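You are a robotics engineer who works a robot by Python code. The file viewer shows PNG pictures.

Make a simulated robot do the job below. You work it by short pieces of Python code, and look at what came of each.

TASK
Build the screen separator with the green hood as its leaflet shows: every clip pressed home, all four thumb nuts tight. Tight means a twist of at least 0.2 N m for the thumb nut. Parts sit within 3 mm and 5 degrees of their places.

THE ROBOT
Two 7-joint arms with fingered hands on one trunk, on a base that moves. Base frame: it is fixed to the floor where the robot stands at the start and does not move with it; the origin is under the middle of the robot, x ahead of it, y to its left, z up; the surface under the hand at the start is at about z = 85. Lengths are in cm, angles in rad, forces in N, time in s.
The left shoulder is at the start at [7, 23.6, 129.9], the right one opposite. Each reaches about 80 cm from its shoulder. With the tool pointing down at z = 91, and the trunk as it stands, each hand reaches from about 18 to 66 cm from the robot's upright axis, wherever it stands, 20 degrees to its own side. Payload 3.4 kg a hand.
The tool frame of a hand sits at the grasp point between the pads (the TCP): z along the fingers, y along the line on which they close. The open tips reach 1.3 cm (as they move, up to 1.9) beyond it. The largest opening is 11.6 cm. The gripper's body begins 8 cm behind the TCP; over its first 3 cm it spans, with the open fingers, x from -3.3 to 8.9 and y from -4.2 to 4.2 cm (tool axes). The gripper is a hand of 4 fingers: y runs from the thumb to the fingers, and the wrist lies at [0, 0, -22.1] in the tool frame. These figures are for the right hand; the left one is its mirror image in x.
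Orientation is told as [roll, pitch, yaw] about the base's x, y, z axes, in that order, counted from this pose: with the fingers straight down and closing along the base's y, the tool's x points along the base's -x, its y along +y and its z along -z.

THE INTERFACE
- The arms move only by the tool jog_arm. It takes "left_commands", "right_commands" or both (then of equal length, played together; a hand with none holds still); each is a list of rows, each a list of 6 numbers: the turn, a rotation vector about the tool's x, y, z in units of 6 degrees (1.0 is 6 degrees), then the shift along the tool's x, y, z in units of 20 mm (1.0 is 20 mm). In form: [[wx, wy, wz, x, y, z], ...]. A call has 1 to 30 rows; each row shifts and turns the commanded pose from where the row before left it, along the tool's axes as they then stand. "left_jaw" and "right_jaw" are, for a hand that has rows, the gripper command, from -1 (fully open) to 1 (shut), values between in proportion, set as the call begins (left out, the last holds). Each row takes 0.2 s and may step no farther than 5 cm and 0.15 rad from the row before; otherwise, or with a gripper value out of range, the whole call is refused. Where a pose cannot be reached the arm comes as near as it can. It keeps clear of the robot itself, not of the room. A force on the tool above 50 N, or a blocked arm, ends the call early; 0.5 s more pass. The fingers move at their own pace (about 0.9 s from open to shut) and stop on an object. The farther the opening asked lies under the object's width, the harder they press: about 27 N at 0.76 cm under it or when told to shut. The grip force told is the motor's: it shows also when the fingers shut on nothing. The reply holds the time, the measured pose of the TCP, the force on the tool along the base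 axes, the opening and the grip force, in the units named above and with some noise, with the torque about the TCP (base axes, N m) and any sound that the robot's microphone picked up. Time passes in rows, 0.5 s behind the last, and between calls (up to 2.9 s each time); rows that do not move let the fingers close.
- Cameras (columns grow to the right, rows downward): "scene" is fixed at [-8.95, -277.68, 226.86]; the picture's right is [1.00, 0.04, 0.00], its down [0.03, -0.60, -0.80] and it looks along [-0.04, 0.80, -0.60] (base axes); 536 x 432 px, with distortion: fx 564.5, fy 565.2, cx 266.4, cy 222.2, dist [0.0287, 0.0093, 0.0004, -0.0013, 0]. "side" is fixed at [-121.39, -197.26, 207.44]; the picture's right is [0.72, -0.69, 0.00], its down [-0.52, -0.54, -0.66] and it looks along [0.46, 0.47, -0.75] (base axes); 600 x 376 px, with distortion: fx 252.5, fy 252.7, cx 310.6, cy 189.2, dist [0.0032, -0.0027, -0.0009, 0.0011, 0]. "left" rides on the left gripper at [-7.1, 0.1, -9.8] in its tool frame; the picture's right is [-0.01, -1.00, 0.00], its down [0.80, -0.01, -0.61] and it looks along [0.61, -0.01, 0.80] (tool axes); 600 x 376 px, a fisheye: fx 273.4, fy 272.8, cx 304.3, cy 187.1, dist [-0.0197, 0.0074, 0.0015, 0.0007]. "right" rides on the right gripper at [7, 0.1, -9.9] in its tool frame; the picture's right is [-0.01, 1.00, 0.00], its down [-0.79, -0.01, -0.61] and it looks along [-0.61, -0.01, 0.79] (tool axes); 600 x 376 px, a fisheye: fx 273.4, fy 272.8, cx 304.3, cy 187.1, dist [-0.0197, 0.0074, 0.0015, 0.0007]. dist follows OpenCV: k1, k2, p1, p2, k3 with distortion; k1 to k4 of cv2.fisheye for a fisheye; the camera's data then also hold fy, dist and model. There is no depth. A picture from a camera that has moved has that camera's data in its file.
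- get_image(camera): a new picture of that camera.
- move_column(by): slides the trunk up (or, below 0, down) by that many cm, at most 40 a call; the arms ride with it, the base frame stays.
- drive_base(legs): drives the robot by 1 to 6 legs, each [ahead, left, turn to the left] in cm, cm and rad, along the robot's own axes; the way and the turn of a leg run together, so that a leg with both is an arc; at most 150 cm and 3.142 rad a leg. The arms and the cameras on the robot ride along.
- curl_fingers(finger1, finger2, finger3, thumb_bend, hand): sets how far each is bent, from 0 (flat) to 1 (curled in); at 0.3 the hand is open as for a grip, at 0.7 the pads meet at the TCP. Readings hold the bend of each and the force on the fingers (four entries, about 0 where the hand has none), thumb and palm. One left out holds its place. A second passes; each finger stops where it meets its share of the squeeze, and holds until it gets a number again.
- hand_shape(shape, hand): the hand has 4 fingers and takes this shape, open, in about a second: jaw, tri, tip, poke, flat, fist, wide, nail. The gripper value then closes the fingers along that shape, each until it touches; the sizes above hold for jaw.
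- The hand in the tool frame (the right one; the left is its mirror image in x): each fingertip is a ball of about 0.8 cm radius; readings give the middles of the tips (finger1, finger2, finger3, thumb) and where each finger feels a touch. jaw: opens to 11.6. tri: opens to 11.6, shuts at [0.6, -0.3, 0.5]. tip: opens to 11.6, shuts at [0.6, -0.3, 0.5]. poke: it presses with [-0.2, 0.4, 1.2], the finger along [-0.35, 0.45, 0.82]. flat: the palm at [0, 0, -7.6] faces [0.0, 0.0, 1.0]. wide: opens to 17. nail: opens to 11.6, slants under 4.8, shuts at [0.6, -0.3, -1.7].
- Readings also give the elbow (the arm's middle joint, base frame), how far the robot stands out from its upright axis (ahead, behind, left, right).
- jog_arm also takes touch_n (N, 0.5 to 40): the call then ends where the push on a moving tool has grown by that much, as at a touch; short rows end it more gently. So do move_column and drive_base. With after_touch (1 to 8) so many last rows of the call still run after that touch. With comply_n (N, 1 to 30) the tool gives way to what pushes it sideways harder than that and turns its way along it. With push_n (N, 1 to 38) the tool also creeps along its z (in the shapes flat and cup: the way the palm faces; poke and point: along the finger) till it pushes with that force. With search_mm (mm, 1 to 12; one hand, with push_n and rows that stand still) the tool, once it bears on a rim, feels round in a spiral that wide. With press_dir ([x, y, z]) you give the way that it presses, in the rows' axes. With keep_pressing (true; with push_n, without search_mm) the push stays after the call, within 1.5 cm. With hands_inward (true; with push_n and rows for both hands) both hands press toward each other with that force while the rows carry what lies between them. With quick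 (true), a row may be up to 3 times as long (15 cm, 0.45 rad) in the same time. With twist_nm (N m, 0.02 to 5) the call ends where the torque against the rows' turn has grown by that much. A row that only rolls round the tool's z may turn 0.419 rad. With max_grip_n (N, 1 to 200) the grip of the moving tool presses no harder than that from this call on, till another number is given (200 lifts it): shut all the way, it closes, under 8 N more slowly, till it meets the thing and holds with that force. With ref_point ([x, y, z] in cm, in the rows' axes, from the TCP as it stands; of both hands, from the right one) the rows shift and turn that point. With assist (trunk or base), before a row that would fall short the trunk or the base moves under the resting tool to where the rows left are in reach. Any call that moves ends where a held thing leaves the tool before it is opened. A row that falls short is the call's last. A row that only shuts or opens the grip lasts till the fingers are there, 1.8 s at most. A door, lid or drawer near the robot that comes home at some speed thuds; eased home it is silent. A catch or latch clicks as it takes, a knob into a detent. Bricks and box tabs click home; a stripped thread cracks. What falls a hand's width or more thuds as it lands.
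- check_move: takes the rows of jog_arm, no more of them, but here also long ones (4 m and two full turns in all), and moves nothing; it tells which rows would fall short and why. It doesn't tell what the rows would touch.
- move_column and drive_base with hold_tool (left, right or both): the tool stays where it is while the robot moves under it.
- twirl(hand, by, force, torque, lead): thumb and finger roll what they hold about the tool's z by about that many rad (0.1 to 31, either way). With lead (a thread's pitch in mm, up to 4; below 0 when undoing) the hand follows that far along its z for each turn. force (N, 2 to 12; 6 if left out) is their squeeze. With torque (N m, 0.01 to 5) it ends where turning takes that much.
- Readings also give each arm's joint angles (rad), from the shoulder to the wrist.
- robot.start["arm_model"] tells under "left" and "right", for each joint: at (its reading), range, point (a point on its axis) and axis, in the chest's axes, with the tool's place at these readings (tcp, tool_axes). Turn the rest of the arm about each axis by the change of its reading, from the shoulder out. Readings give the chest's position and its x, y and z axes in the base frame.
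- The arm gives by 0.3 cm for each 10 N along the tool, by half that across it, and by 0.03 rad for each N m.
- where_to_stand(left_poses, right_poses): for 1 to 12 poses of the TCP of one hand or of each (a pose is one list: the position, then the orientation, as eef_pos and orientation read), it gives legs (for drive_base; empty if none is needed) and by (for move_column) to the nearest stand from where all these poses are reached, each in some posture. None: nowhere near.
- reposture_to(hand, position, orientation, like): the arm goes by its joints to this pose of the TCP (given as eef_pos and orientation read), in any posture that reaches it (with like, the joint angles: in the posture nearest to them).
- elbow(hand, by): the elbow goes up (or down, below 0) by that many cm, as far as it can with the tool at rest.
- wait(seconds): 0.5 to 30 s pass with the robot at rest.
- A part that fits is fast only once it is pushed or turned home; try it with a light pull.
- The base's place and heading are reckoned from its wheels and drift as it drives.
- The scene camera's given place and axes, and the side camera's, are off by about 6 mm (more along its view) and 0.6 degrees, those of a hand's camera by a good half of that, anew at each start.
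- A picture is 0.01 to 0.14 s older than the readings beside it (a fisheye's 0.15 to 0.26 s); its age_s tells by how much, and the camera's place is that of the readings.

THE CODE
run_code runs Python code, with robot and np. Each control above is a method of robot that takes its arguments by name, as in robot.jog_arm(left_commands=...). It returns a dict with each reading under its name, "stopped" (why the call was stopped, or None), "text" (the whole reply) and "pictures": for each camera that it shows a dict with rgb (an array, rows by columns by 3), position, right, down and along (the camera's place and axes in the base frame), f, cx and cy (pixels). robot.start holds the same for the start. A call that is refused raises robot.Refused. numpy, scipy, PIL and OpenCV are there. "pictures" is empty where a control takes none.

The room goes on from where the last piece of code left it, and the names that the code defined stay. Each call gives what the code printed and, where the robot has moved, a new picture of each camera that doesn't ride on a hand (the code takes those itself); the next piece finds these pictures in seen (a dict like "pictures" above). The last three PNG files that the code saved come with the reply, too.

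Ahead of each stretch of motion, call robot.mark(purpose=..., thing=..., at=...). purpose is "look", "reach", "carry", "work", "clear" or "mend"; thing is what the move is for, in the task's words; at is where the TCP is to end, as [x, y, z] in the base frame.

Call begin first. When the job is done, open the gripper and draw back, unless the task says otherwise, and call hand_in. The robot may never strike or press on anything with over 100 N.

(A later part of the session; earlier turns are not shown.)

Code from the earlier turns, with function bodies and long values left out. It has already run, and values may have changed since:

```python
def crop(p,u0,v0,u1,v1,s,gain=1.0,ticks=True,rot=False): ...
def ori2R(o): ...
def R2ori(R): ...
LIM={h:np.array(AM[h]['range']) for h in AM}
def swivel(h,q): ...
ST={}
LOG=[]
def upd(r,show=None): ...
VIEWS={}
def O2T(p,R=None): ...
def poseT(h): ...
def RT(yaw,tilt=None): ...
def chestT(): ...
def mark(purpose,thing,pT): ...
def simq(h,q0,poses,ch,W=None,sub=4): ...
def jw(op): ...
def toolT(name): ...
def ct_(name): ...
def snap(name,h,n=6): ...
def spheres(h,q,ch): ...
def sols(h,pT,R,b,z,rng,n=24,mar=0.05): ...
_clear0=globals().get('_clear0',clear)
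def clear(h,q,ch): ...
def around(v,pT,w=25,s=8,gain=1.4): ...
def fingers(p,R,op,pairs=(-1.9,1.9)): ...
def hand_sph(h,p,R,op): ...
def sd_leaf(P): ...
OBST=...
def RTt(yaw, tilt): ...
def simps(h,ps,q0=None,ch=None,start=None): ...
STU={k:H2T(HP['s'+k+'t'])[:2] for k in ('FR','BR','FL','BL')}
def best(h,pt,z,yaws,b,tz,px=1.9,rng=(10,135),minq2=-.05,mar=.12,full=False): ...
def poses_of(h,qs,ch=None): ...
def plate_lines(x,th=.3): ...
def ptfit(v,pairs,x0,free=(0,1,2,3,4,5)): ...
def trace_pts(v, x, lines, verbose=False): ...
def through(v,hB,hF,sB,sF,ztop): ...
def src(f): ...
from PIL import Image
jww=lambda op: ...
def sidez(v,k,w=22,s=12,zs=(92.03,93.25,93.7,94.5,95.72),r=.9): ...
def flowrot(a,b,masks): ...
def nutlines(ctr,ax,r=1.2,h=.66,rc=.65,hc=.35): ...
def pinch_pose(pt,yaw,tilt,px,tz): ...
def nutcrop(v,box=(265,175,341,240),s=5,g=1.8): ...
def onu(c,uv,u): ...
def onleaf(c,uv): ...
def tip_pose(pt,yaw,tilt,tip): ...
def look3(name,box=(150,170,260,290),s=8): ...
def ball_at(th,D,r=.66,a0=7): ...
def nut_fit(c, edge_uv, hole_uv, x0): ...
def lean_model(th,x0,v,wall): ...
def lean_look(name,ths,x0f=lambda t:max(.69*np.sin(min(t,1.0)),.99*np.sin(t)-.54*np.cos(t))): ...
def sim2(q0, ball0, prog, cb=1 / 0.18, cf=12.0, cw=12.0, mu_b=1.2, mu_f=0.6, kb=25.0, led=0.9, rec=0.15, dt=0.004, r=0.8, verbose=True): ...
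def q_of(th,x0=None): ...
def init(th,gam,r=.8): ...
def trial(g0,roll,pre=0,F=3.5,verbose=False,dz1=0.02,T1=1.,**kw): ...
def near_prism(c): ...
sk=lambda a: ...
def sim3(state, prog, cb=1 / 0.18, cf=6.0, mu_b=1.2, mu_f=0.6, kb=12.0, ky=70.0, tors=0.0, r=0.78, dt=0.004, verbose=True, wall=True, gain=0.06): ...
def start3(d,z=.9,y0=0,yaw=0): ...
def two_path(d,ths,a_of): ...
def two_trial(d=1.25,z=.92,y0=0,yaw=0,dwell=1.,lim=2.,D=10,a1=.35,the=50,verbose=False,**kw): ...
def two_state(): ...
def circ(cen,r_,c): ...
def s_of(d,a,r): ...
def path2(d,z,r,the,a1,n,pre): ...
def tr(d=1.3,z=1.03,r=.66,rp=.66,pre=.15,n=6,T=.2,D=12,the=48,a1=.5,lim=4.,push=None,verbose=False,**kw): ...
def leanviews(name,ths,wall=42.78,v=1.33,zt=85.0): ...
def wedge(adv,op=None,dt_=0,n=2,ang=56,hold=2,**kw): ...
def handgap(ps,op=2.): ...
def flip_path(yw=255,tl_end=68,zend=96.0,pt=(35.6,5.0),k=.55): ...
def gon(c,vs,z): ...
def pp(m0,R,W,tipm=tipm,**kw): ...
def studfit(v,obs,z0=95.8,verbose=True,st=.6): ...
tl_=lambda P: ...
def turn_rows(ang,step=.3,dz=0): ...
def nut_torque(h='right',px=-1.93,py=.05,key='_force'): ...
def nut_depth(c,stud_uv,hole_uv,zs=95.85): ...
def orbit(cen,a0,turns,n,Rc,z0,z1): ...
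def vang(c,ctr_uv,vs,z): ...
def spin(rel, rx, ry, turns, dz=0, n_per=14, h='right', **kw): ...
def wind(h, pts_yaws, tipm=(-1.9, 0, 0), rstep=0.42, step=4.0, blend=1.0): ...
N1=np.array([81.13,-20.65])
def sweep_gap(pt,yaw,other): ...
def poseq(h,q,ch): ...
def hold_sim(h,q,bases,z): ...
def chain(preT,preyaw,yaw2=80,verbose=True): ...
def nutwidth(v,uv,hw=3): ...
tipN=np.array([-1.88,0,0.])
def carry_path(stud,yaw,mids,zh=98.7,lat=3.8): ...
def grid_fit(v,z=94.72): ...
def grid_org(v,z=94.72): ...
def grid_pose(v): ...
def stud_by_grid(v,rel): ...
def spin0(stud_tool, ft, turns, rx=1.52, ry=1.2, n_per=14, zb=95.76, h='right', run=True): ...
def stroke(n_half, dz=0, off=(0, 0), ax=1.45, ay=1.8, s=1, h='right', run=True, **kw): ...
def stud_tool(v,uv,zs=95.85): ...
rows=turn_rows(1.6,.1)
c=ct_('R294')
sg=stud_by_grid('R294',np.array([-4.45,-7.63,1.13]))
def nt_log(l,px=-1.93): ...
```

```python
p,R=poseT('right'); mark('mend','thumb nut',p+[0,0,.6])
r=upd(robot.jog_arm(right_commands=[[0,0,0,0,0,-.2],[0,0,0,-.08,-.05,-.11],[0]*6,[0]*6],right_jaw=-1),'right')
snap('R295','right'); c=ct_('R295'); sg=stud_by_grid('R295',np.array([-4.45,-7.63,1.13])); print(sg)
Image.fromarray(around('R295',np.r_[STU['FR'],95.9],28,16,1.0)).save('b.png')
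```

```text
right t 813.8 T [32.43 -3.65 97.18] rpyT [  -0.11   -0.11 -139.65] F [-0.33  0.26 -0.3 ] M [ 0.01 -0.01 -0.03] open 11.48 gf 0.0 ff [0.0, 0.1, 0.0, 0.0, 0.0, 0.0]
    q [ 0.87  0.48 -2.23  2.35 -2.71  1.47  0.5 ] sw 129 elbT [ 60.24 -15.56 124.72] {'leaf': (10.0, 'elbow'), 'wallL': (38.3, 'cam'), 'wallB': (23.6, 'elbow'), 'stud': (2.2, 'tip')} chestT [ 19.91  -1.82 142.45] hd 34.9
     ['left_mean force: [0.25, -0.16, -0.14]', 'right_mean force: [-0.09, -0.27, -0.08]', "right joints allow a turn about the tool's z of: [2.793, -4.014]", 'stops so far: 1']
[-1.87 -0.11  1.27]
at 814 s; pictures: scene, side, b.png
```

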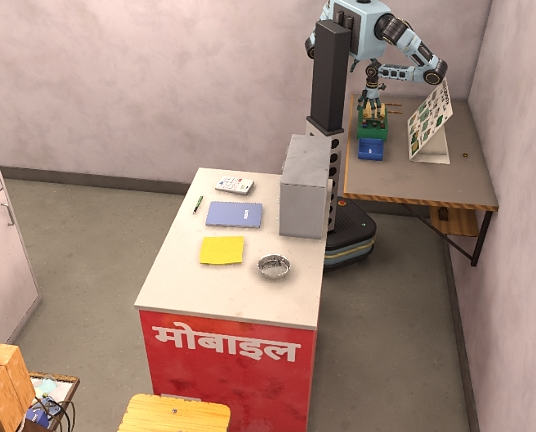

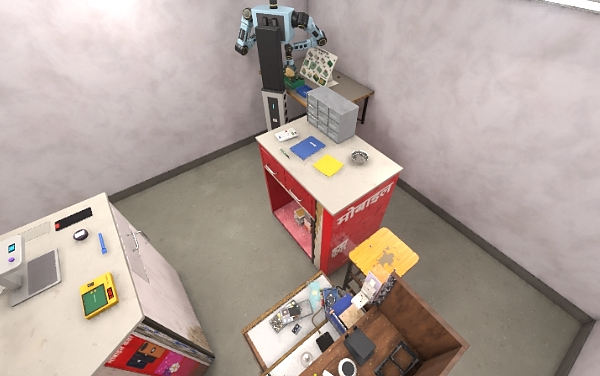

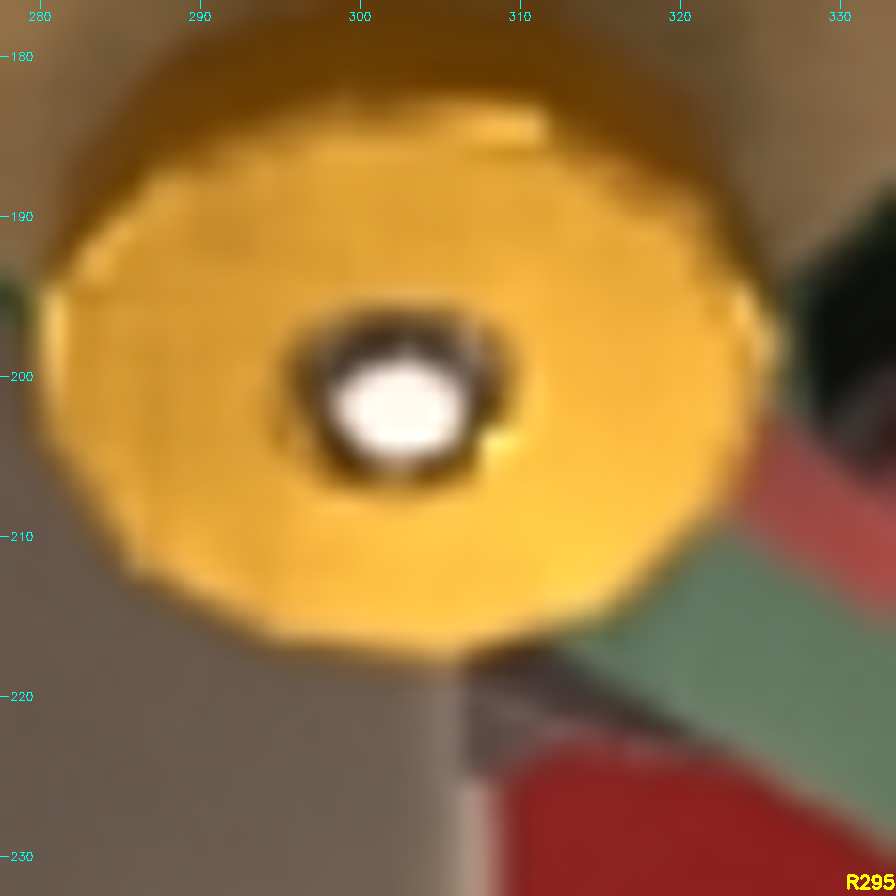

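```python
mark('work','thumb nut',poseT('right')[0])
r=upd(robot.jog_arm(right_commands=[[0,0,.8,0,-.05,.04]],ref_point=[-1.9,0,0]),'right')
r=upd(robot.hand_shape(shape='flat',hand='right'),'right'); print(np.array(ST['right_fingertips']))
r=upd(robot.jog_arm(right_commands=[[0]*6]*3),'right'); print(np.array(ST['right_fingertips']))
```

```text
right t 814.5 T [32.48 -3.67 97.05] rpyT [  -0.06   -0.29 -144.23] F [-0.68 -0.19 -0.7 ] M [-0.01 -0.02 -0.02] open 11.53 gf 0.0 ff [0.1, 0.0, 0.0, 0.1, 0.1, 0.0]
    q [ 0.84  0.5  -2.21  2.35 -2.72  1.48  0.56] sw 131 elbT [ 60.02 -16.22 124.72] {'leaf': (9.8, 'elbow'), 'wallL': (38.8, 'cam'), 'wallB': (23.7, 'elbow'), 'stud': (2.6, 'tip')} chestT [ 20.05  -1.73 142.45] hd 34.9
     ["right joints allow a turn about the tool's z of: [2.618, -4.014]", 'stops so far: 1']
right t 815.4 T [32.45 -3.75 97.06] rpyT [  -0.06   -0.17 -144.12] F [-0.78 -0.2   0.3 ] M [0.01 0.01 0.01] open 0.01 gf 0.1 ff [0.0, 1.7, 1.6, 0.0, 0.0, 0.0]
    q [ 0.84  0.5  -2.21  2.35 -2.72  1.48  0.56] sw 131 elbT [ 59.78 -16.12 124.71] {'leaf': (9.8, 'elbow'), 'wallL': (38.8, 'cam'), 'wallB': (23.7, 'elbow'), 'stud': (2.6, 'tip')} chestT [ 20.04  -1.7  142.45] hd 34.9
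     ['right_touch: [-, [-1.98, 1.25, 1.43], [-1.82, -1.17, 1.4], -]', 'stops so far: 1']
[[ 1.94  3.17  1.52]
 [-1.85  1.6   1.36]
 [-1.88 -1.57  1.41]
 [ 1.9   2.4  -0.01]]
right t 816.6 T [32.43 -3.78 97.02] rpyT [  -0.06   -0.17 -144.12] F [ 0.12 -0.19  0.3 ] M [0.02 0.01 0.01] open 0.01 gf 0.0 ff [0.0, 3.0, 2.3, 0.0, 0.0, 0.0]
    q [ 0.84  0.5  -2.21  2.35 -2.72  1.48  0.56] sw 131 elbT [ 59.78 -16.12 124.71] {'leaf': (9.8, 'elbow'), 'wallL': (38.7, 'cam'), 'wallB': (23.7, 'elbow'), 'stud': (2.6, 'tip')} chestT [ 20.06  -1.72 142.45] hd 34.9
     ['left_mean force: [0.13, 0.23, -0.01]', 'right_mean force: [0.1, -0.47, 0.05]', 'right_touch: [-, [-1.94, 1.19, 1.42], [-1.79, -1.1, 1.36], -]', "right joints allow a turn about the tool's z of: [2.618, -4.014]", 'stops so far: 1']
[[ 1.94  3.17  1.52]
 [-1.88  1.53  1.33]
 [-1.87 -1.4   1.4 ]
 [ 1.94  2.48 -0.02]]
at 817 s; pictures: scene, side
```

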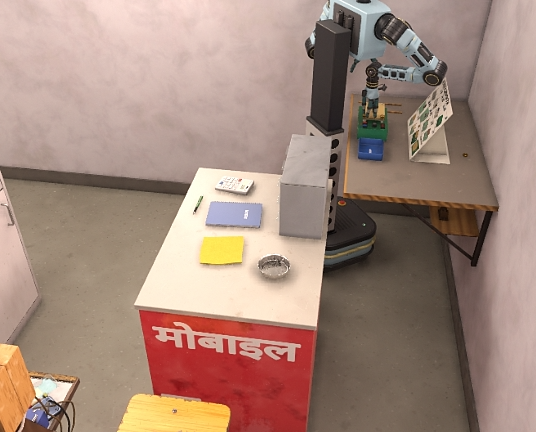

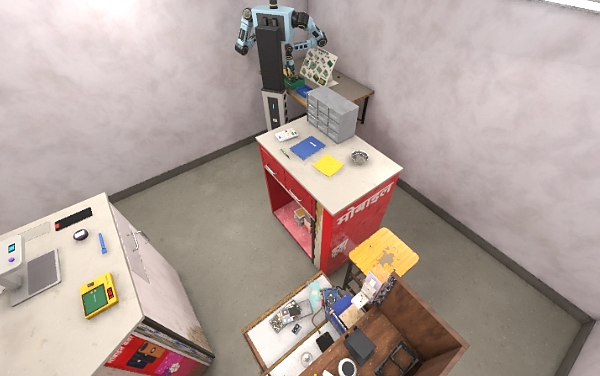

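```python
p,R=poseT('right'); mark('mend','thumb nut',p-[0,0,.85])
r=upd(robot.hand_shape(shape='jaw',hand='right'))
snap('R296','right'); sg=stud_by_grid('R296',np.array([-4.45,-7.63,1.13])); print(sg)
Image.fromarray(around('R296',np.r_[STU['FR'],95.9],28,16,1.0)).save('b.png')
rows=[[0]*6,[0]*6,[0,0,0,0,0,.06],[0,0,0,0,0,.2],[0,0,0,0,0,.13]]
r=upd(robot.jog_arm(right_commands=rows,right_jaw=jw(2.9)),'right')
snap('R297','right'); c=ct_('R297'); sg=stud_by_grid('R297',np.array([-4.45,-7.63,1.13])); print(sg)
Image.fromarray(crop(c,230,140,380,270,7,1.2)).save('c.png')
```

```text
[-1.9   0.03  1.2 ]
right t 820.3 T [32.61 -3.72 96.28] rpyT [  -0.06   -0.17 -144.23] F [-0.22 -0.63  0.1 ] M [ 0.    0.   -0.02] open 3.07 gf 0.1 ff [0.0, 0.0, 0.0, 0.0, 0.0, 0.1]
    q [ 0.83  0.5  -2.22  2.32 -2.73  1.46  0.55] sw 131 elbT [ 59.48 -16.23 124.34] {'leaf': (9.8, 'elbow'), 'wallL': (38.8, 'cam'), 'wallB': (23.8, 'elbow'), 'stud': (2.5, 'tip')} chestT [ 20.06  -1.71 142.45] hd 34.9
     ["right joints allow a turn about the tool's z of: [2.618, -4.014]", 'stops so far: 1']
[-1.91  0.    0.6 ]
at 820 s; pictures: scene, side, b.png, c.png
```

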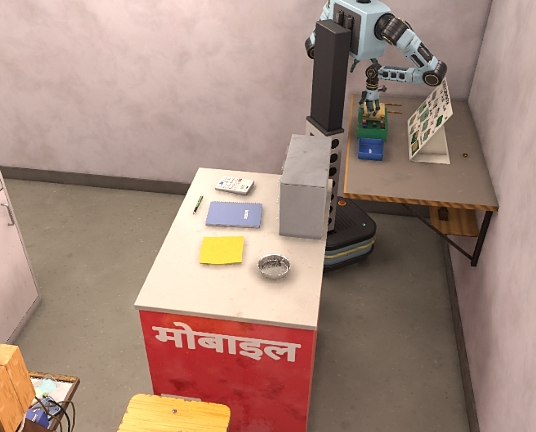

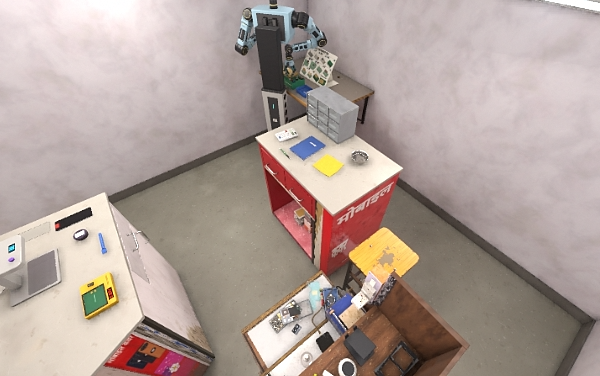

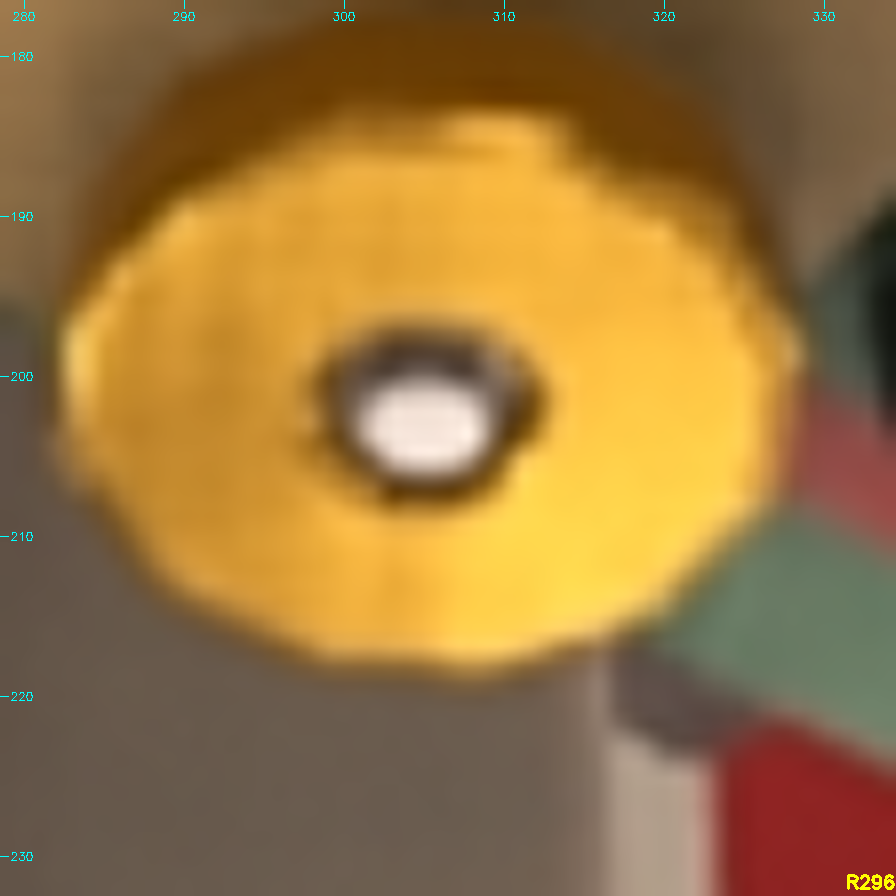

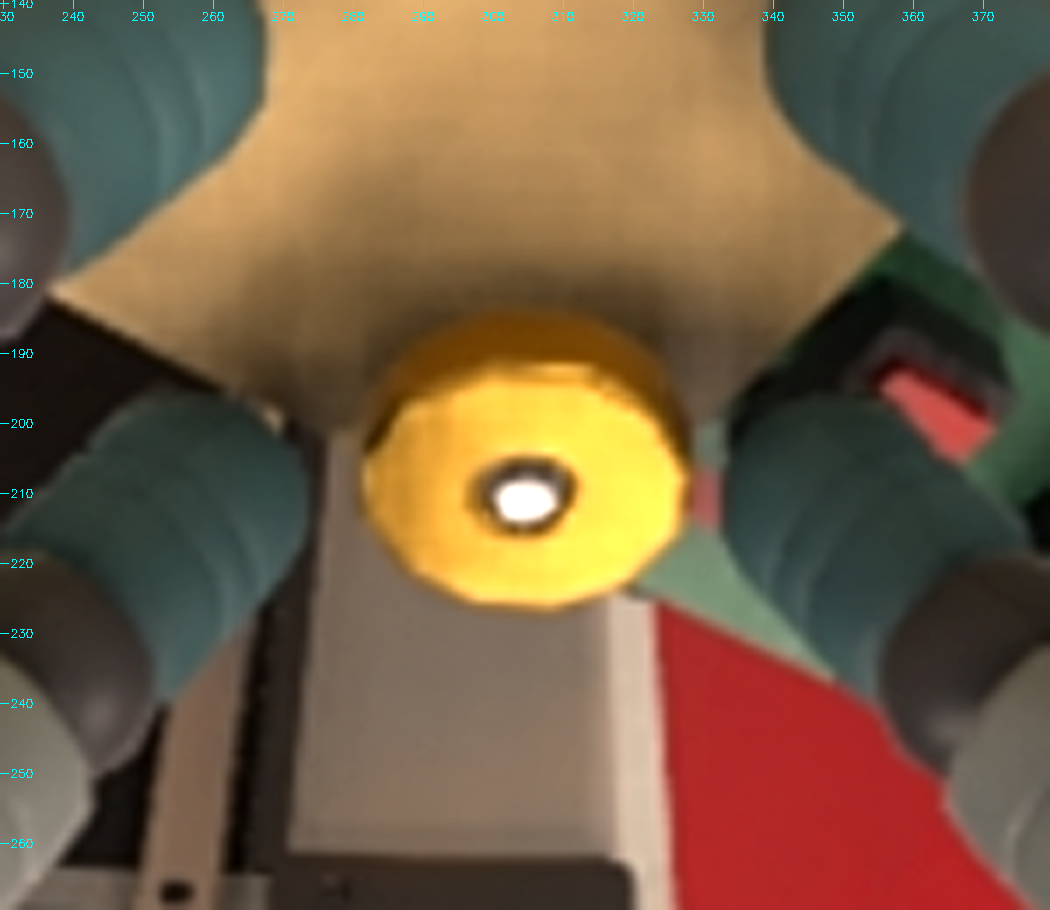

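```python
mark('work','thumb nut',poseT('right')[0])
r=upd(robot.jog_arm(right_commands=[[0,0,0,0,0,.06],[0]*6,[0]*6],right_jaw=1),'right'); print(nut_torque(),np.array(ST['right_fingertips'])[1:3])
snap('R298','right')
rows=turn_rows(.42,.07)
r=upd(robot.jog_arm(right_commands=rows,ref_point=[-1.9,0,.4],push_n=4),'right'); print(nut_torque(),np.array(ST['right_fingertips'])[1:3])
snap('R299','right'); sg=stud_by_grid('R299',np.array([-4.45,-7.63,1.13])); print(sg)
Image.fromarray(np.hstack([around(v,np.r_[STU['FR'],95.9],30,10,1.0) for v in ('R298','R299')])).save('b.png')
```

```text
right t 821.4 T [32.56 -3.61 96.17] rpyT [  -0.06   -0.17 -144.23] F [ 0.58 -0.63  1.  ] M [-0.   -0.05 -0.01] open 1.41 gf 0.0 ff [0.0, 0.1, 0.0, 0.0, 0.1, 0.0]
    q [ 0.83  0.49 -2.22  2.32 -2.73  1.46  0.55] sw 131 elbT [ 59.48 -16.23 124.34] {'leaf': (9.8, 'elbow'), 'wallL': (38.7, 'cam'), 'wallB': (23.9, 'elbow'), 'stud': (2.5, 'tip')} chestT [ 20.05  -1.72 142.45] hd 34.9
     ['left_mean force: [0.21, -0.01, 0.22]', 'right_mean force: [0.56, -0.28, 0.47]', "right joints allow a turn about the tool's z of: [2.618, -4.014]", 'stops so far: 1']
-0.026533481932662924 [[-1.92  2.08  0.39]
 [-1.93 -1.92  0.44]]
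right t 823.8 T [32.88 -4.38 96.73] rpyT [  -0.29   -0.46 -168.3 ] F [-0.19 -0.12  5.7 ] M [-0.05  0.1   0.14] open 0.24 gf 12.0 ff [0.0, 11.4, 10.8, 0.0, 0.0, 0.1]
    q [ 0.72  0.6  -2.13  2.36 -2.79  1.5   0.86] sw 139 elbT [ 58.86 -20.03 123.59] {'leaf': (9.7, 'elbow'), 'wallL': (39.5, 'knuckle'), 'wallB': (24.7, 'elbow'), 'stud': (5.4, 'tip')} chestT [ 20.01  -1.75 142.45] hd 34.9
     ['right_touch: [-, [-1.81, 1.46, 1.07], [-1.85, -1.1, 1.09], -]', "right joints allow a turn about the tool's z of: [2.269, -4.363]", 'stops so far: 1']
0.13848672102591505 [[-1.9   1.3   0.31]
 [-1.89 -1.09  0.36]]
[-1.77  0.05  0.85]
at 824 s; pictures: scene, side, b.png
```

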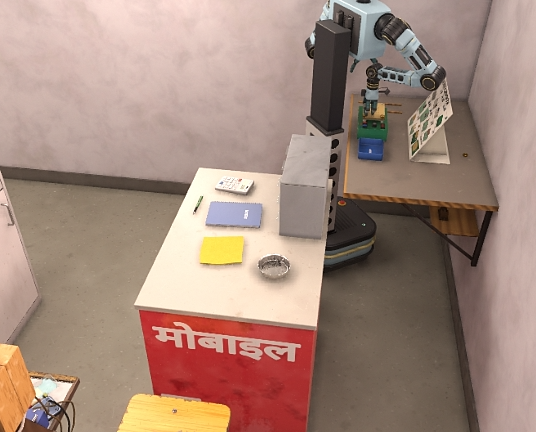

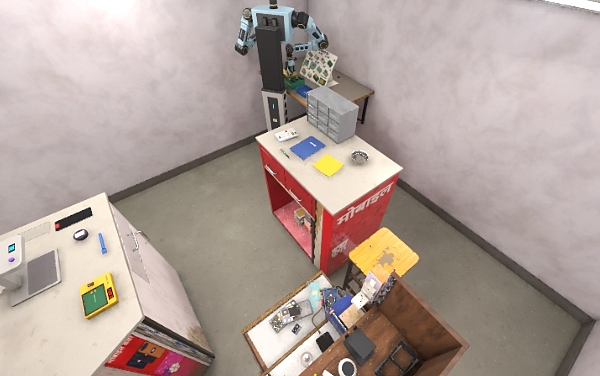

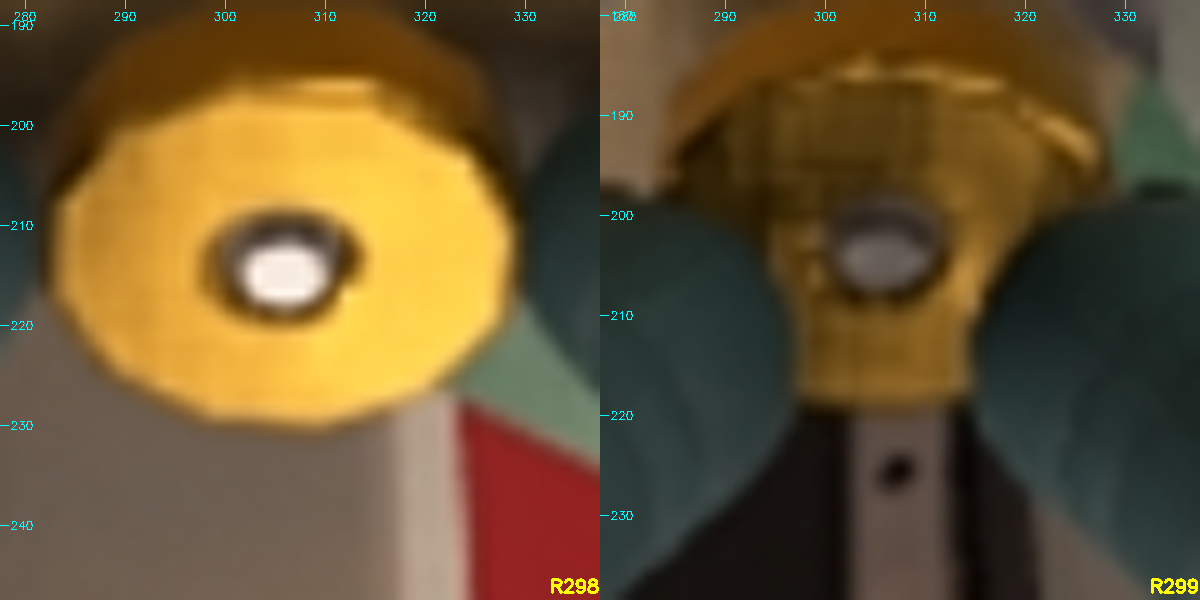

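```python
rows=[[0,0,0,.03,0,0]]+turn_rows(.45,.07)
r=upd(robot.jog_arm(right_commands=rows,ref_point=[-1.87,0,.8],push_n=13),'right'); print(nut_torque(px=-1.85),np.array(ST['right_fingertips'])[1:3])
snap('R300','right'); sg=stud_by_grid('R300',np.array([-4.45,-7.63,1.13])); print(sg)
Image.fromarray(np.hstack([around(v,np.r_[STU['FR'],95.9],30,10,1.4) for v in ('R299','R300')])).save('b.png')
```

```text
right t 826.1 T [32.85 -5.2  96.68] rpyT [ -0.11  -0.52 166.37] F [ 2.51 -1.5  13.2 ] M [0.02 0.19 0.29] open 0.24 gf 11.8 ff [0.0, 18.4, 15.7, 0.0, 0.0, 0.0]
    q [ 0.6   0.68 -2.05  2.37 -2.87  1.52  1.21] sw 147 elbT [ 57.38 -22.95 122.99] {'leaf': (10.2, 'elbow'), 'wallL': (40.3, 'knuckle'), 'wallB': (26.0, 'elbow'), 'stud': (5.3, 'tip')} chestT [ 20.05  -1.75 142.46] hd 34.9
     ['right_touch: [-, [-2.15, 1.38, 1.11], [-1.68, -0.96, 1.09], -]', "right joints allow a turn about the tool's z of: [1.745, -4.887]", 'stops so far: 1']
0.2725638057893166 [[-1.9   1.3   0.31]
 [-1.91 -1.03  0.12]]
[-1.94  0.05  0.91]
at 826 s; pictures: scene, side, b.png
```

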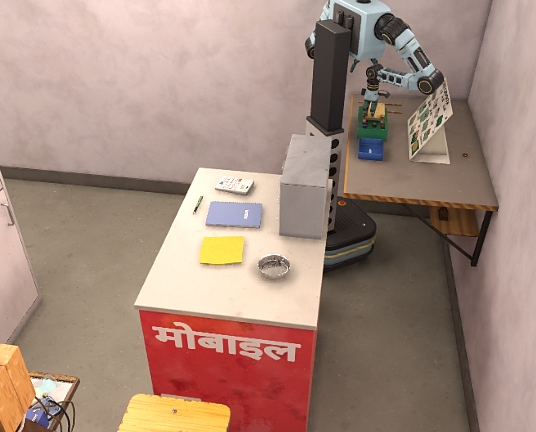

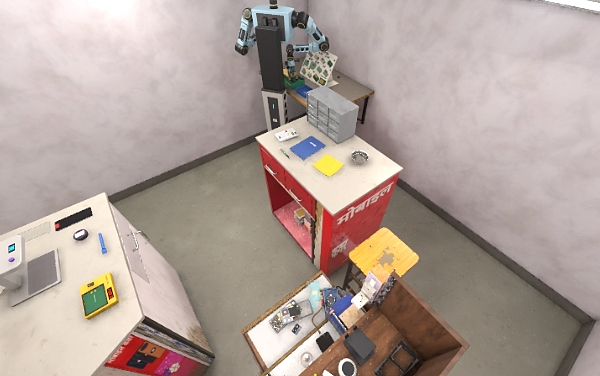

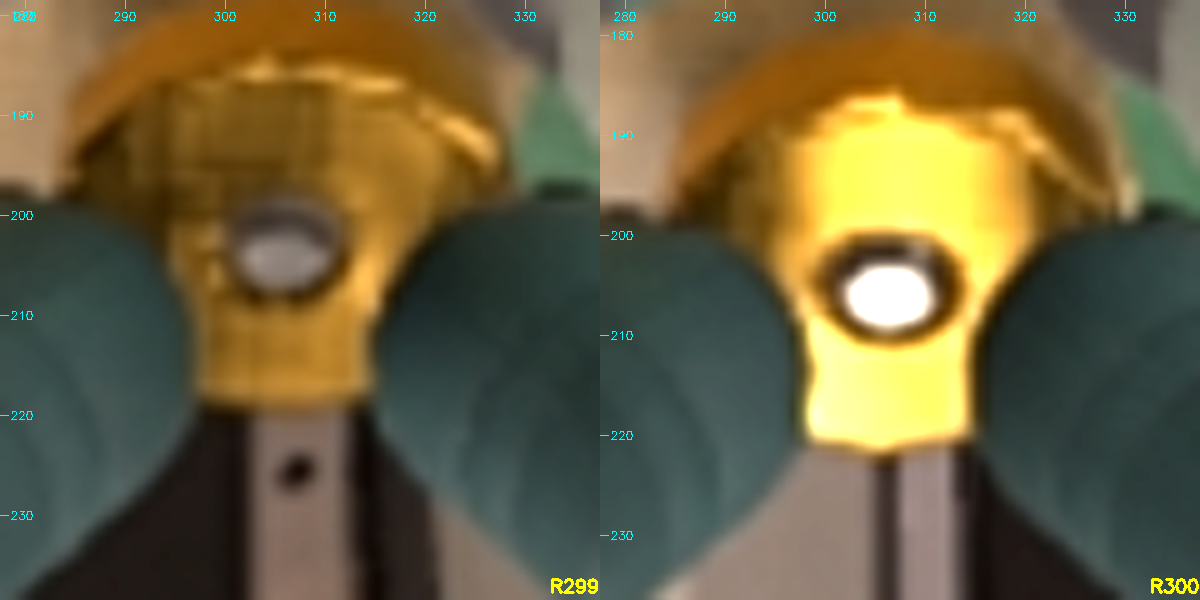

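```python
r=upd(robot.jog_arm(right_commands=turn_rows(.12,.06)+[[0]*6],ref_point=[-1.9,0,.9],push_n=15),'right'); print(nut_torque(px=-1.92),np.array(ST['right_fingertips'])[1:3])
snap('R301','right'); sg=stud_by_grid('R301',np.array([-4.45,-7.63,1.13])); print(sg)
Image.fromarray(np.hstack([around(v,np.r_[STU['FR'],95.9],30,10,1.0) for v in ('R300','R301')])).save('b.png')
```

```text
right t 827.0 T [32.76 -5.4  96.74] rpyT [ -0.11  -0.57 159.61] F [ 2.48 -0.5  15.2 ] M [0.06 0.24 0.27] open 0.26 gf 11.9 ff [0.1, 18.7, 19.2, 0.0, 0.0, 0.0]
    q [ 0.62  0.68 -2.07  2.38 -2.87  1.51  1.35] sw 147 elbT [ 57.96 -22.75 122.93] {'leaf': (10.1, 'elbow'), 'wallL': (40.5, 'knuckle'), 'wallB': (25.8, 'elbow'), 'stud': (4.9, 'tip')} chestT [ 20.03  -1.72 142.46] hd 34.9
     ['right_touch: [-, [-1.91, 1.36, 1.03], [-1.64, -1.13, 1.09], -]', "right joints allow a turn about the tool's z of: [1.571, -4.887]", 'stops so far: 1']
0.2764336032001184 [[-1.9   1.3   0.31]
 [-1.89 -1.    0.32]]
[-1.84  0.04  0.91]
at 827 s; pictures: scene, side, b.png
```

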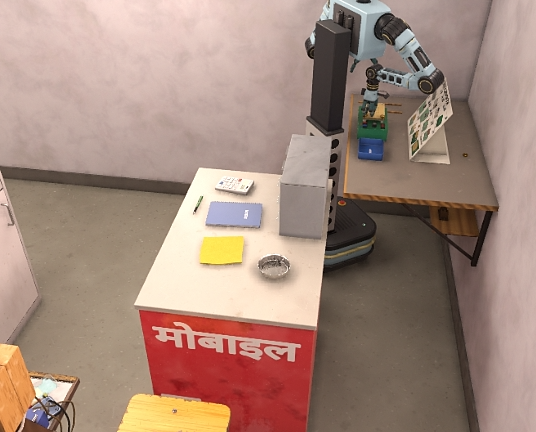

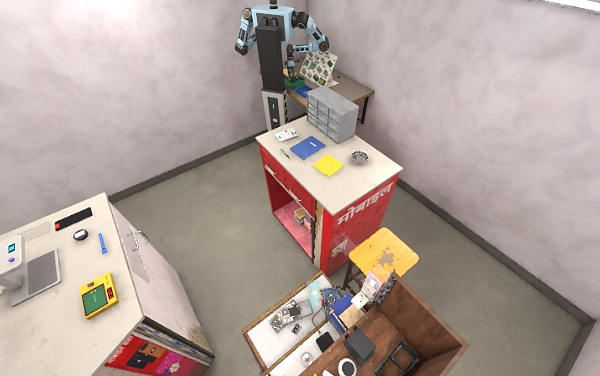

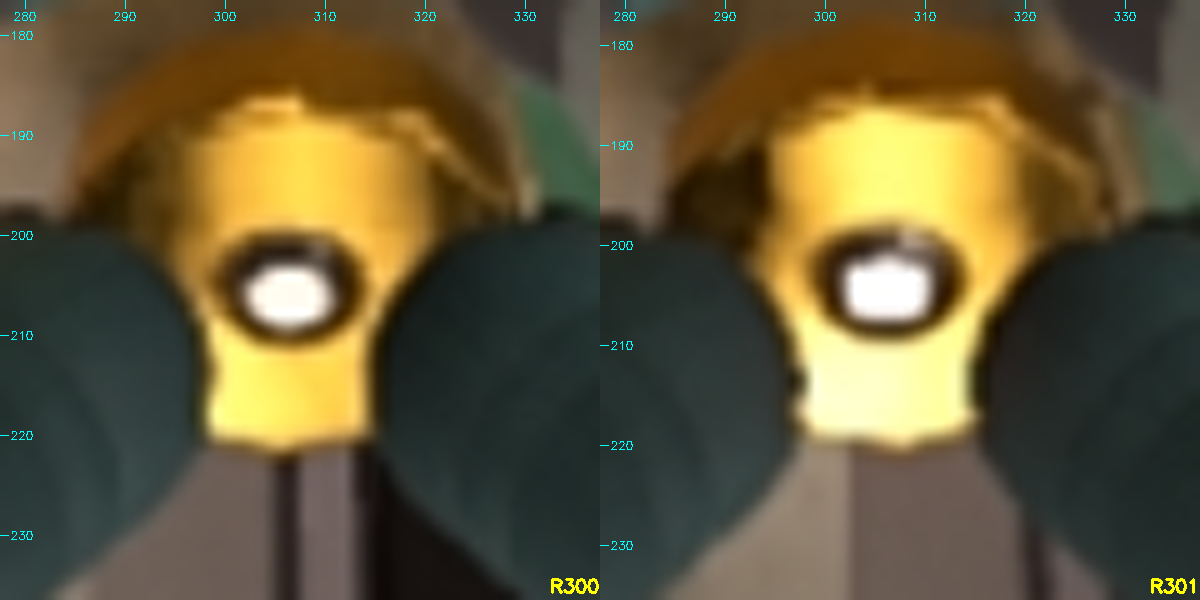

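```python
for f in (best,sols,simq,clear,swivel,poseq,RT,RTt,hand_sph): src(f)
for l in LOG[334:348]: print(l['time'],np.round(O2T(l['right_eef_pos']),1),round(np.degrees(l['right_orientation'][2])+7),np.round(l['right_joint angles'],2),round(swivel('right',np.array(l['right_joint angles']))),np.round(O2T(l['right_elbow']),1),l['chest position'][2])
print(LIM['right'].T, OBST)
```

```text
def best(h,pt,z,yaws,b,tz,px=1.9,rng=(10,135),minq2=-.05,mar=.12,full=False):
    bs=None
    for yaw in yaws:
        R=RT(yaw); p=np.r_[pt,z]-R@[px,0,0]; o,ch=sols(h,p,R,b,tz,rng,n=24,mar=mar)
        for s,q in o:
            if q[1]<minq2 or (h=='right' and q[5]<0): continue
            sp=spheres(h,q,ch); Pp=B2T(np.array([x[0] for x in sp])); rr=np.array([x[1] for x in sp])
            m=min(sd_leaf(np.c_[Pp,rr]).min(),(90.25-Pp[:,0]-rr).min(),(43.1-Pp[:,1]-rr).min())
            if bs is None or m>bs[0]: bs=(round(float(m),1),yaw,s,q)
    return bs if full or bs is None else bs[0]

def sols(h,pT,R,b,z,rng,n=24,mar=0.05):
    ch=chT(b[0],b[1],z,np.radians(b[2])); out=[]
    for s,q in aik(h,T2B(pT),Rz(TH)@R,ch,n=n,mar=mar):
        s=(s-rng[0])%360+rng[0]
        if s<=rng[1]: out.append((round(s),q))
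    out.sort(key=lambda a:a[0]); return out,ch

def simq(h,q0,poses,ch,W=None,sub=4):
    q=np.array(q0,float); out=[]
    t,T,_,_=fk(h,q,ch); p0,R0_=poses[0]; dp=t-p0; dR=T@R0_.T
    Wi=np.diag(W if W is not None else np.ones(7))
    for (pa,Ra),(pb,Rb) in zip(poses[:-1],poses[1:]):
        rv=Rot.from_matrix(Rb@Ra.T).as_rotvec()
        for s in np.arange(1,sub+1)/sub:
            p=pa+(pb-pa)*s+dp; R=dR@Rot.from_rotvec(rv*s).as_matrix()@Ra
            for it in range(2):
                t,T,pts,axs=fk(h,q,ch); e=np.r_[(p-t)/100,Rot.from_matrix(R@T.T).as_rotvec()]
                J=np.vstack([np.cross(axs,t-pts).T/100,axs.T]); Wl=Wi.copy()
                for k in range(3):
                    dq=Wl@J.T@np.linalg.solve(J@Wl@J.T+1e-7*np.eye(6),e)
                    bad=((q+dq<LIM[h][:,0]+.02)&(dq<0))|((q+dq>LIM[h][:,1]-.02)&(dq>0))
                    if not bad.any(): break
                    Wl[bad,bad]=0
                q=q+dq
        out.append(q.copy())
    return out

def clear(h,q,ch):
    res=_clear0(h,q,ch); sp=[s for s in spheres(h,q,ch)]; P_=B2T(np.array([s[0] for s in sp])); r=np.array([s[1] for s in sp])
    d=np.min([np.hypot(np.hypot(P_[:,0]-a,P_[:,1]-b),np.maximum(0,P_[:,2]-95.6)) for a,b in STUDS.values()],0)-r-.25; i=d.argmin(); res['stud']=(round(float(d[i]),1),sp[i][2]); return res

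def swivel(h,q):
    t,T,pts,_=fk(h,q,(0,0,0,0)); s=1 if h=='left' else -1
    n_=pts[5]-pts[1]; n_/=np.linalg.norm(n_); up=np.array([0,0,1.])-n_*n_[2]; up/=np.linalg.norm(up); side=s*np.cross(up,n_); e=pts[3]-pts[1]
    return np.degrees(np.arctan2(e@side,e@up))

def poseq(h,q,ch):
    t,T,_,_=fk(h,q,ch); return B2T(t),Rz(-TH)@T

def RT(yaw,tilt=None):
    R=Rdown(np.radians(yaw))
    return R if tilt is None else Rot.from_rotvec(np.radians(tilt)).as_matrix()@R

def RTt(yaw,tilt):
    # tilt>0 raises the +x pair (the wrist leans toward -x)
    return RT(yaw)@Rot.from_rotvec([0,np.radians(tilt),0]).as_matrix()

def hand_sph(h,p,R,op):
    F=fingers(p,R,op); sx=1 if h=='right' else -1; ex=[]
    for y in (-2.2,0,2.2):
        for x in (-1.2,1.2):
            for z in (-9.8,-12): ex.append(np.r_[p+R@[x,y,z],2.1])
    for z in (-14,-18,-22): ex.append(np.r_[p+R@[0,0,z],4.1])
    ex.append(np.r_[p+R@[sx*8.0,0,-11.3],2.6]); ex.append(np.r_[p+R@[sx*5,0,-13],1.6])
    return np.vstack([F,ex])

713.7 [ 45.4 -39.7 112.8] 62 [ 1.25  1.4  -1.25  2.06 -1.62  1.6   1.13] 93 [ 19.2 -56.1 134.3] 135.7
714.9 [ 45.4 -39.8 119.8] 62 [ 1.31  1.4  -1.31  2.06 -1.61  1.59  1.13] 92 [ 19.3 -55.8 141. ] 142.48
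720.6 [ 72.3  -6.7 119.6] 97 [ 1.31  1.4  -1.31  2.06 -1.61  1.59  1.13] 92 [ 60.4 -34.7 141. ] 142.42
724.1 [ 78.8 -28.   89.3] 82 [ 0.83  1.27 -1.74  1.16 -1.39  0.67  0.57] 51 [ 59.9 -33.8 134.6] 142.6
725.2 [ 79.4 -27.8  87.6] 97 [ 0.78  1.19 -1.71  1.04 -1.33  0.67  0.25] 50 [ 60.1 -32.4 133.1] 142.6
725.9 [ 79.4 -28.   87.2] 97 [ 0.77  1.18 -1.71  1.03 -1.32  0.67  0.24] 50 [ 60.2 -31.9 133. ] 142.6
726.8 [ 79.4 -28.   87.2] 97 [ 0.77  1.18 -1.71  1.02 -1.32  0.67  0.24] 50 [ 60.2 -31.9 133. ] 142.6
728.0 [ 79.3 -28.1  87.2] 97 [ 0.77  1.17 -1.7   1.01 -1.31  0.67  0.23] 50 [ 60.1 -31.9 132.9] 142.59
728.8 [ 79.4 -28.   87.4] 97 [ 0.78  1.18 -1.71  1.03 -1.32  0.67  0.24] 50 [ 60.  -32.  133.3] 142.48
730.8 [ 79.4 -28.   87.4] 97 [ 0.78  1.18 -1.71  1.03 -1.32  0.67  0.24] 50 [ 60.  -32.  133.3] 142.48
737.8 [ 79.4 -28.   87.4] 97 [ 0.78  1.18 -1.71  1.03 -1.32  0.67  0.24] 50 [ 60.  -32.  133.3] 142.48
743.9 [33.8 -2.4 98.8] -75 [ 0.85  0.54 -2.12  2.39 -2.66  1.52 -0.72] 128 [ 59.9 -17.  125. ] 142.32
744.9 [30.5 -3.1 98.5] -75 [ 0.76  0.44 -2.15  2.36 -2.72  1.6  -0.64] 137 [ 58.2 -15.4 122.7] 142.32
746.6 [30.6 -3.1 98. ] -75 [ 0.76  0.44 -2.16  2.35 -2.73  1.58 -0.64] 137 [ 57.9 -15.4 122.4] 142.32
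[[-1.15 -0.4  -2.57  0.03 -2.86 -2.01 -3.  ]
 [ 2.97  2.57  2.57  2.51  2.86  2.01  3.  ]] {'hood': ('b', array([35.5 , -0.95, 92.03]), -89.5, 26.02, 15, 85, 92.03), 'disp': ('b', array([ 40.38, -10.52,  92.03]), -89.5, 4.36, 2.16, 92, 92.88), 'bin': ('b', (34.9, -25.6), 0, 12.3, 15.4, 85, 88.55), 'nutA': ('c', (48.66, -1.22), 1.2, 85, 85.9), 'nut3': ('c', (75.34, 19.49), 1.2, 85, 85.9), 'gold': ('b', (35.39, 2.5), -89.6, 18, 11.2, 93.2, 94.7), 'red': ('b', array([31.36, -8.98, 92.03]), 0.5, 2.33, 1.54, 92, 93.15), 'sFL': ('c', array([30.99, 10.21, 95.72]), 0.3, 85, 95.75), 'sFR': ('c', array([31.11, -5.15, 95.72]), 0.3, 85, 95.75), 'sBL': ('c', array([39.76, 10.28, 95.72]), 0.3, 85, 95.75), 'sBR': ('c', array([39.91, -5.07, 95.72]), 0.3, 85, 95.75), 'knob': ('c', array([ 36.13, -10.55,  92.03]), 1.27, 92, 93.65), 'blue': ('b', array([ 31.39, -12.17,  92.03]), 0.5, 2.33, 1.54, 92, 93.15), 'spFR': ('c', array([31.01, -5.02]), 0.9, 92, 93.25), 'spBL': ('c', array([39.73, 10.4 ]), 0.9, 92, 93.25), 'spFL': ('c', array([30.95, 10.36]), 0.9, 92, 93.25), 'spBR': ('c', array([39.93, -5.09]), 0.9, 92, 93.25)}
at 827 s; pictures: none, as the robot has not moved
```

```python
p,R=poseT('right'); m0=p+R@tipN
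def to_n1(yaw,mids,zend=89.3,uend=80.4):
    W=[(m0+[0,0,3.5],158,0)]+[(a,160+(yaw-160)*f,0) for a,f in mids]+[((uend,N1[1],zend),yaw,0)]
    return pp(m0,R,W,tipm=tipN,step=4.7,rstep=.146,blend=3.5)
for yaw in (15,30,45,60,75,90):
  for mids in ([((42,-12,110),.15),((56,-18,118),.35),((70,-20,119),.6),((79,-21,115),.8),((80.2,-21,102),.95)],
             [((42,-20,108),.2),((56,-30,116),.45),((70,-32,117),.7),((79,-25,110),.9),((80.2,-21,100),1)]):
    ps=to_n1(yaw,mids); qs=simps('right',ps); cl=[clear('right',q_,chestT()) for q_ in qs]
    Q_=np.array(qs); mg=np.minimum(Q_-LIM['right'][:,0],LIM['right'][:,1]-Q_).min(0)
    print(yaw,len(ps),'sw',[round(swivel('right',q_)) for q_ in qs[::4]],round(swivel('right',qs[-1])),'leaf',min(c_['leaf'] for c_ in cl),cl[-1]['leaf'],'wallB',min(c_['wallB'] for c_ in cl),'mg %.2f j%d'%(mg.min(),mg.argmin()+1),qs[-1].round(2))
```

```text
15 23 sw [147, 79, 29, 29, 30, 34] 32 leaf (-2.5, 'cam') (-2.5, 'cam') wallB (5.6, 'knuckle') mg 0.01 j5 [-1.11  2.02  0.06  1.59 -1.2   0.5   2.01]
15 23 sw [147, 45, 29, 29, 16, 25] 25 leaf (-2.7, 'cam') (-2.7, 'cam') wallB (6.8, 'knuckle') mg 0.00 j5 [-1.12  2.14 -0.01  1.61 -1.07  0.41  1.99]
30 22 sw [147, 101, 34, 34, 38, 30] 30 leaf (-1.0, 'cam') (-0.9, 'cam') wallB (4.5, 'knuckle') mg 0.01 j5 [-1.1   2.06  0.03  1.56 -1.09  0.5   1.63]
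30 22 sw [147, 46, 29, 29, 20, 33] 33 leaf (-1.5, 'cam') (-1.5, 'cam') wallB (5.4, 'knuckle') mg 0.00 j5 [-1.01  2.08 -0.01  1.75 -1.41  0.49  2.04]
45 21 sw [147, 104, 34, 34, 34, 28] 28 leaf (0.5, 'cam') (0.7, 'cam') wallB (3.6, 'knuckle') mg 0.01 j5 [-1.1   2.08  0.01  1.54 -1.03  0.49  1.31]
45 21 sw [147, 44, 18, 17, 51, 32] 32 leaf (-0.5, 'cam') (-0.2, 'cam') wallB (4.1, 'knuckle') mg 0.00 j5 [-1.07  2.04  0.02  1.58 -1.13  0.51  1.41]
60 20 sw [147, 104, 32, 32, 30] 28 leaf (1.9, 'tip') (2.8, 'cam') wallB (2.8, 'knuckle') mg 0.01 j5 [-1.1   2.09  0.02  1.51 -0.99  0.51  1.01]
60 21 sw [147, 47, 19, 17, 56, 81] 81 leaf (-0.4, 'tip') (2.3, 'fore') wallB (2.8, 'knuckle') mg 0.00 j5 [ 0.31  1.11 -0.87  1.18 -1.84  0.95  1.1 ]
75 20 sw [147, 111, 34, 34, 30] 27 leaf (2.2, 'tip') (4.9, 'cam') wallB (2.3, 'knuckle') mg 0.01 j5 [-1.13  2.09  0.03  1.5  -0.98  0.5   0.74]
75 21 sw [147, 47, 23, 20, 58, 105] 105 leaf (-0.6, 'tip') (0.8, 'fore') wallB (2.2, 'knuckle') mg 0.00 j5 [ 0.08  0.91 -0.33  1.15 -2.13  1.14  0.72]
90 20 sw [147, 114, 33, 33, 19] 34 leaf (2.3, 'tip') (3.8, 'hand') wallB (2.0, 'knuckle') mg 0.01 j5 [-1.08  1.97  0.06  1.55 -1.18  0.55  0.61]
90 21 sw [147, 48, 44, 42, 68, 91] 91 leaf (-0.5, 'tip') (2.0, 'fore') wallB (2.0, 'knuckle') mg 0.00 j5 [ 0.22  1.03 -0.65  1.12 -1.94  1.03  0.5 ]
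at 827 s; pictures: none, as the robot has not moved
```

```python
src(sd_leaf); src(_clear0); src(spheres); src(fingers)
for v in [k for k in VIEWS if k[0]=='R' and k[1:].isdigit() and 260<=int(k[1:])<=270]:
    P,R_=toolT(v); print(v,P,round(np.degrees(R2ori(R_)[2])%360))
Image.fromarray(crop(ct_('R262'),0,0,600,376,2,1.2)).save('a.png')
Image.fromarray(crop(ct_('R263'),0,0,600,376,2,1.2)).save('b.png')
```

```text
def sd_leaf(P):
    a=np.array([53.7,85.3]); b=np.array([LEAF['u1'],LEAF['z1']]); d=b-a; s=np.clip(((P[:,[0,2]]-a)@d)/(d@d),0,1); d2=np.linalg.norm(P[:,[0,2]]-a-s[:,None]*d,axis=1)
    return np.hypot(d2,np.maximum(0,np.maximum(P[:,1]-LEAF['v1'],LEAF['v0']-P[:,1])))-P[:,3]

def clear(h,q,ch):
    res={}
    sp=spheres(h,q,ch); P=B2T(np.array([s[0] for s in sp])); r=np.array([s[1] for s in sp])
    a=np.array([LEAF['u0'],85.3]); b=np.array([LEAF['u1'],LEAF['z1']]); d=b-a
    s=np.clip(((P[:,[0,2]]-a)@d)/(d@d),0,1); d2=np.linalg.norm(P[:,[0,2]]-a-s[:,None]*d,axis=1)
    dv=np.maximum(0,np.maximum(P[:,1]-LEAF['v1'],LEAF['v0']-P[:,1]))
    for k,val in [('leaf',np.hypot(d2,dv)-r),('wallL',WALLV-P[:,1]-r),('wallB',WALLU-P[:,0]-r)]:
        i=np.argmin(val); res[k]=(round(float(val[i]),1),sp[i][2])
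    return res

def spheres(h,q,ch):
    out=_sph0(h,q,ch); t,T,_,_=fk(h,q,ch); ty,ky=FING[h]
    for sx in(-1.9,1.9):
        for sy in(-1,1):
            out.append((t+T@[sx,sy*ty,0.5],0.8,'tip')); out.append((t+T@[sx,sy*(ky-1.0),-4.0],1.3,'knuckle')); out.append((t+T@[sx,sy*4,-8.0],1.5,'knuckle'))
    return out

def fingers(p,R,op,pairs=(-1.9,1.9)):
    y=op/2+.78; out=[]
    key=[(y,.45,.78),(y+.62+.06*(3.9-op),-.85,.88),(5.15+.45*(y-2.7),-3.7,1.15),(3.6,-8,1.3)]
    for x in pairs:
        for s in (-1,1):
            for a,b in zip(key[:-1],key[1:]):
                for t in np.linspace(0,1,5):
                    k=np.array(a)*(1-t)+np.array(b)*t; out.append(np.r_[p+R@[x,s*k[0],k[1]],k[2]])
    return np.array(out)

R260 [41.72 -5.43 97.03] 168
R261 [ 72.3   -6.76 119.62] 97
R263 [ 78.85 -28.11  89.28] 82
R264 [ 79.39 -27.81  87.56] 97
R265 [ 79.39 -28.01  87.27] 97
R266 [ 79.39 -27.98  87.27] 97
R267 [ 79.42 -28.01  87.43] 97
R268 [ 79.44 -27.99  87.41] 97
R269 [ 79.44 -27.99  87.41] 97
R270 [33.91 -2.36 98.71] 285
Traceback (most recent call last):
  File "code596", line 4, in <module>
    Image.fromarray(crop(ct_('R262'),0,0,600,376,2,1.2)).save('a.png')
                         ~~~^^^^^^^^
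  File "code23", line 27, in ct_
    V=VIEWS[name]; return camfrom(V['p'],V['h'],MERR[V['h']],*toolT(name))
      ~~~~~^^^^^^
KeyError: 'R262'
at 827 s; pictures: none, as the robot has not moved
```

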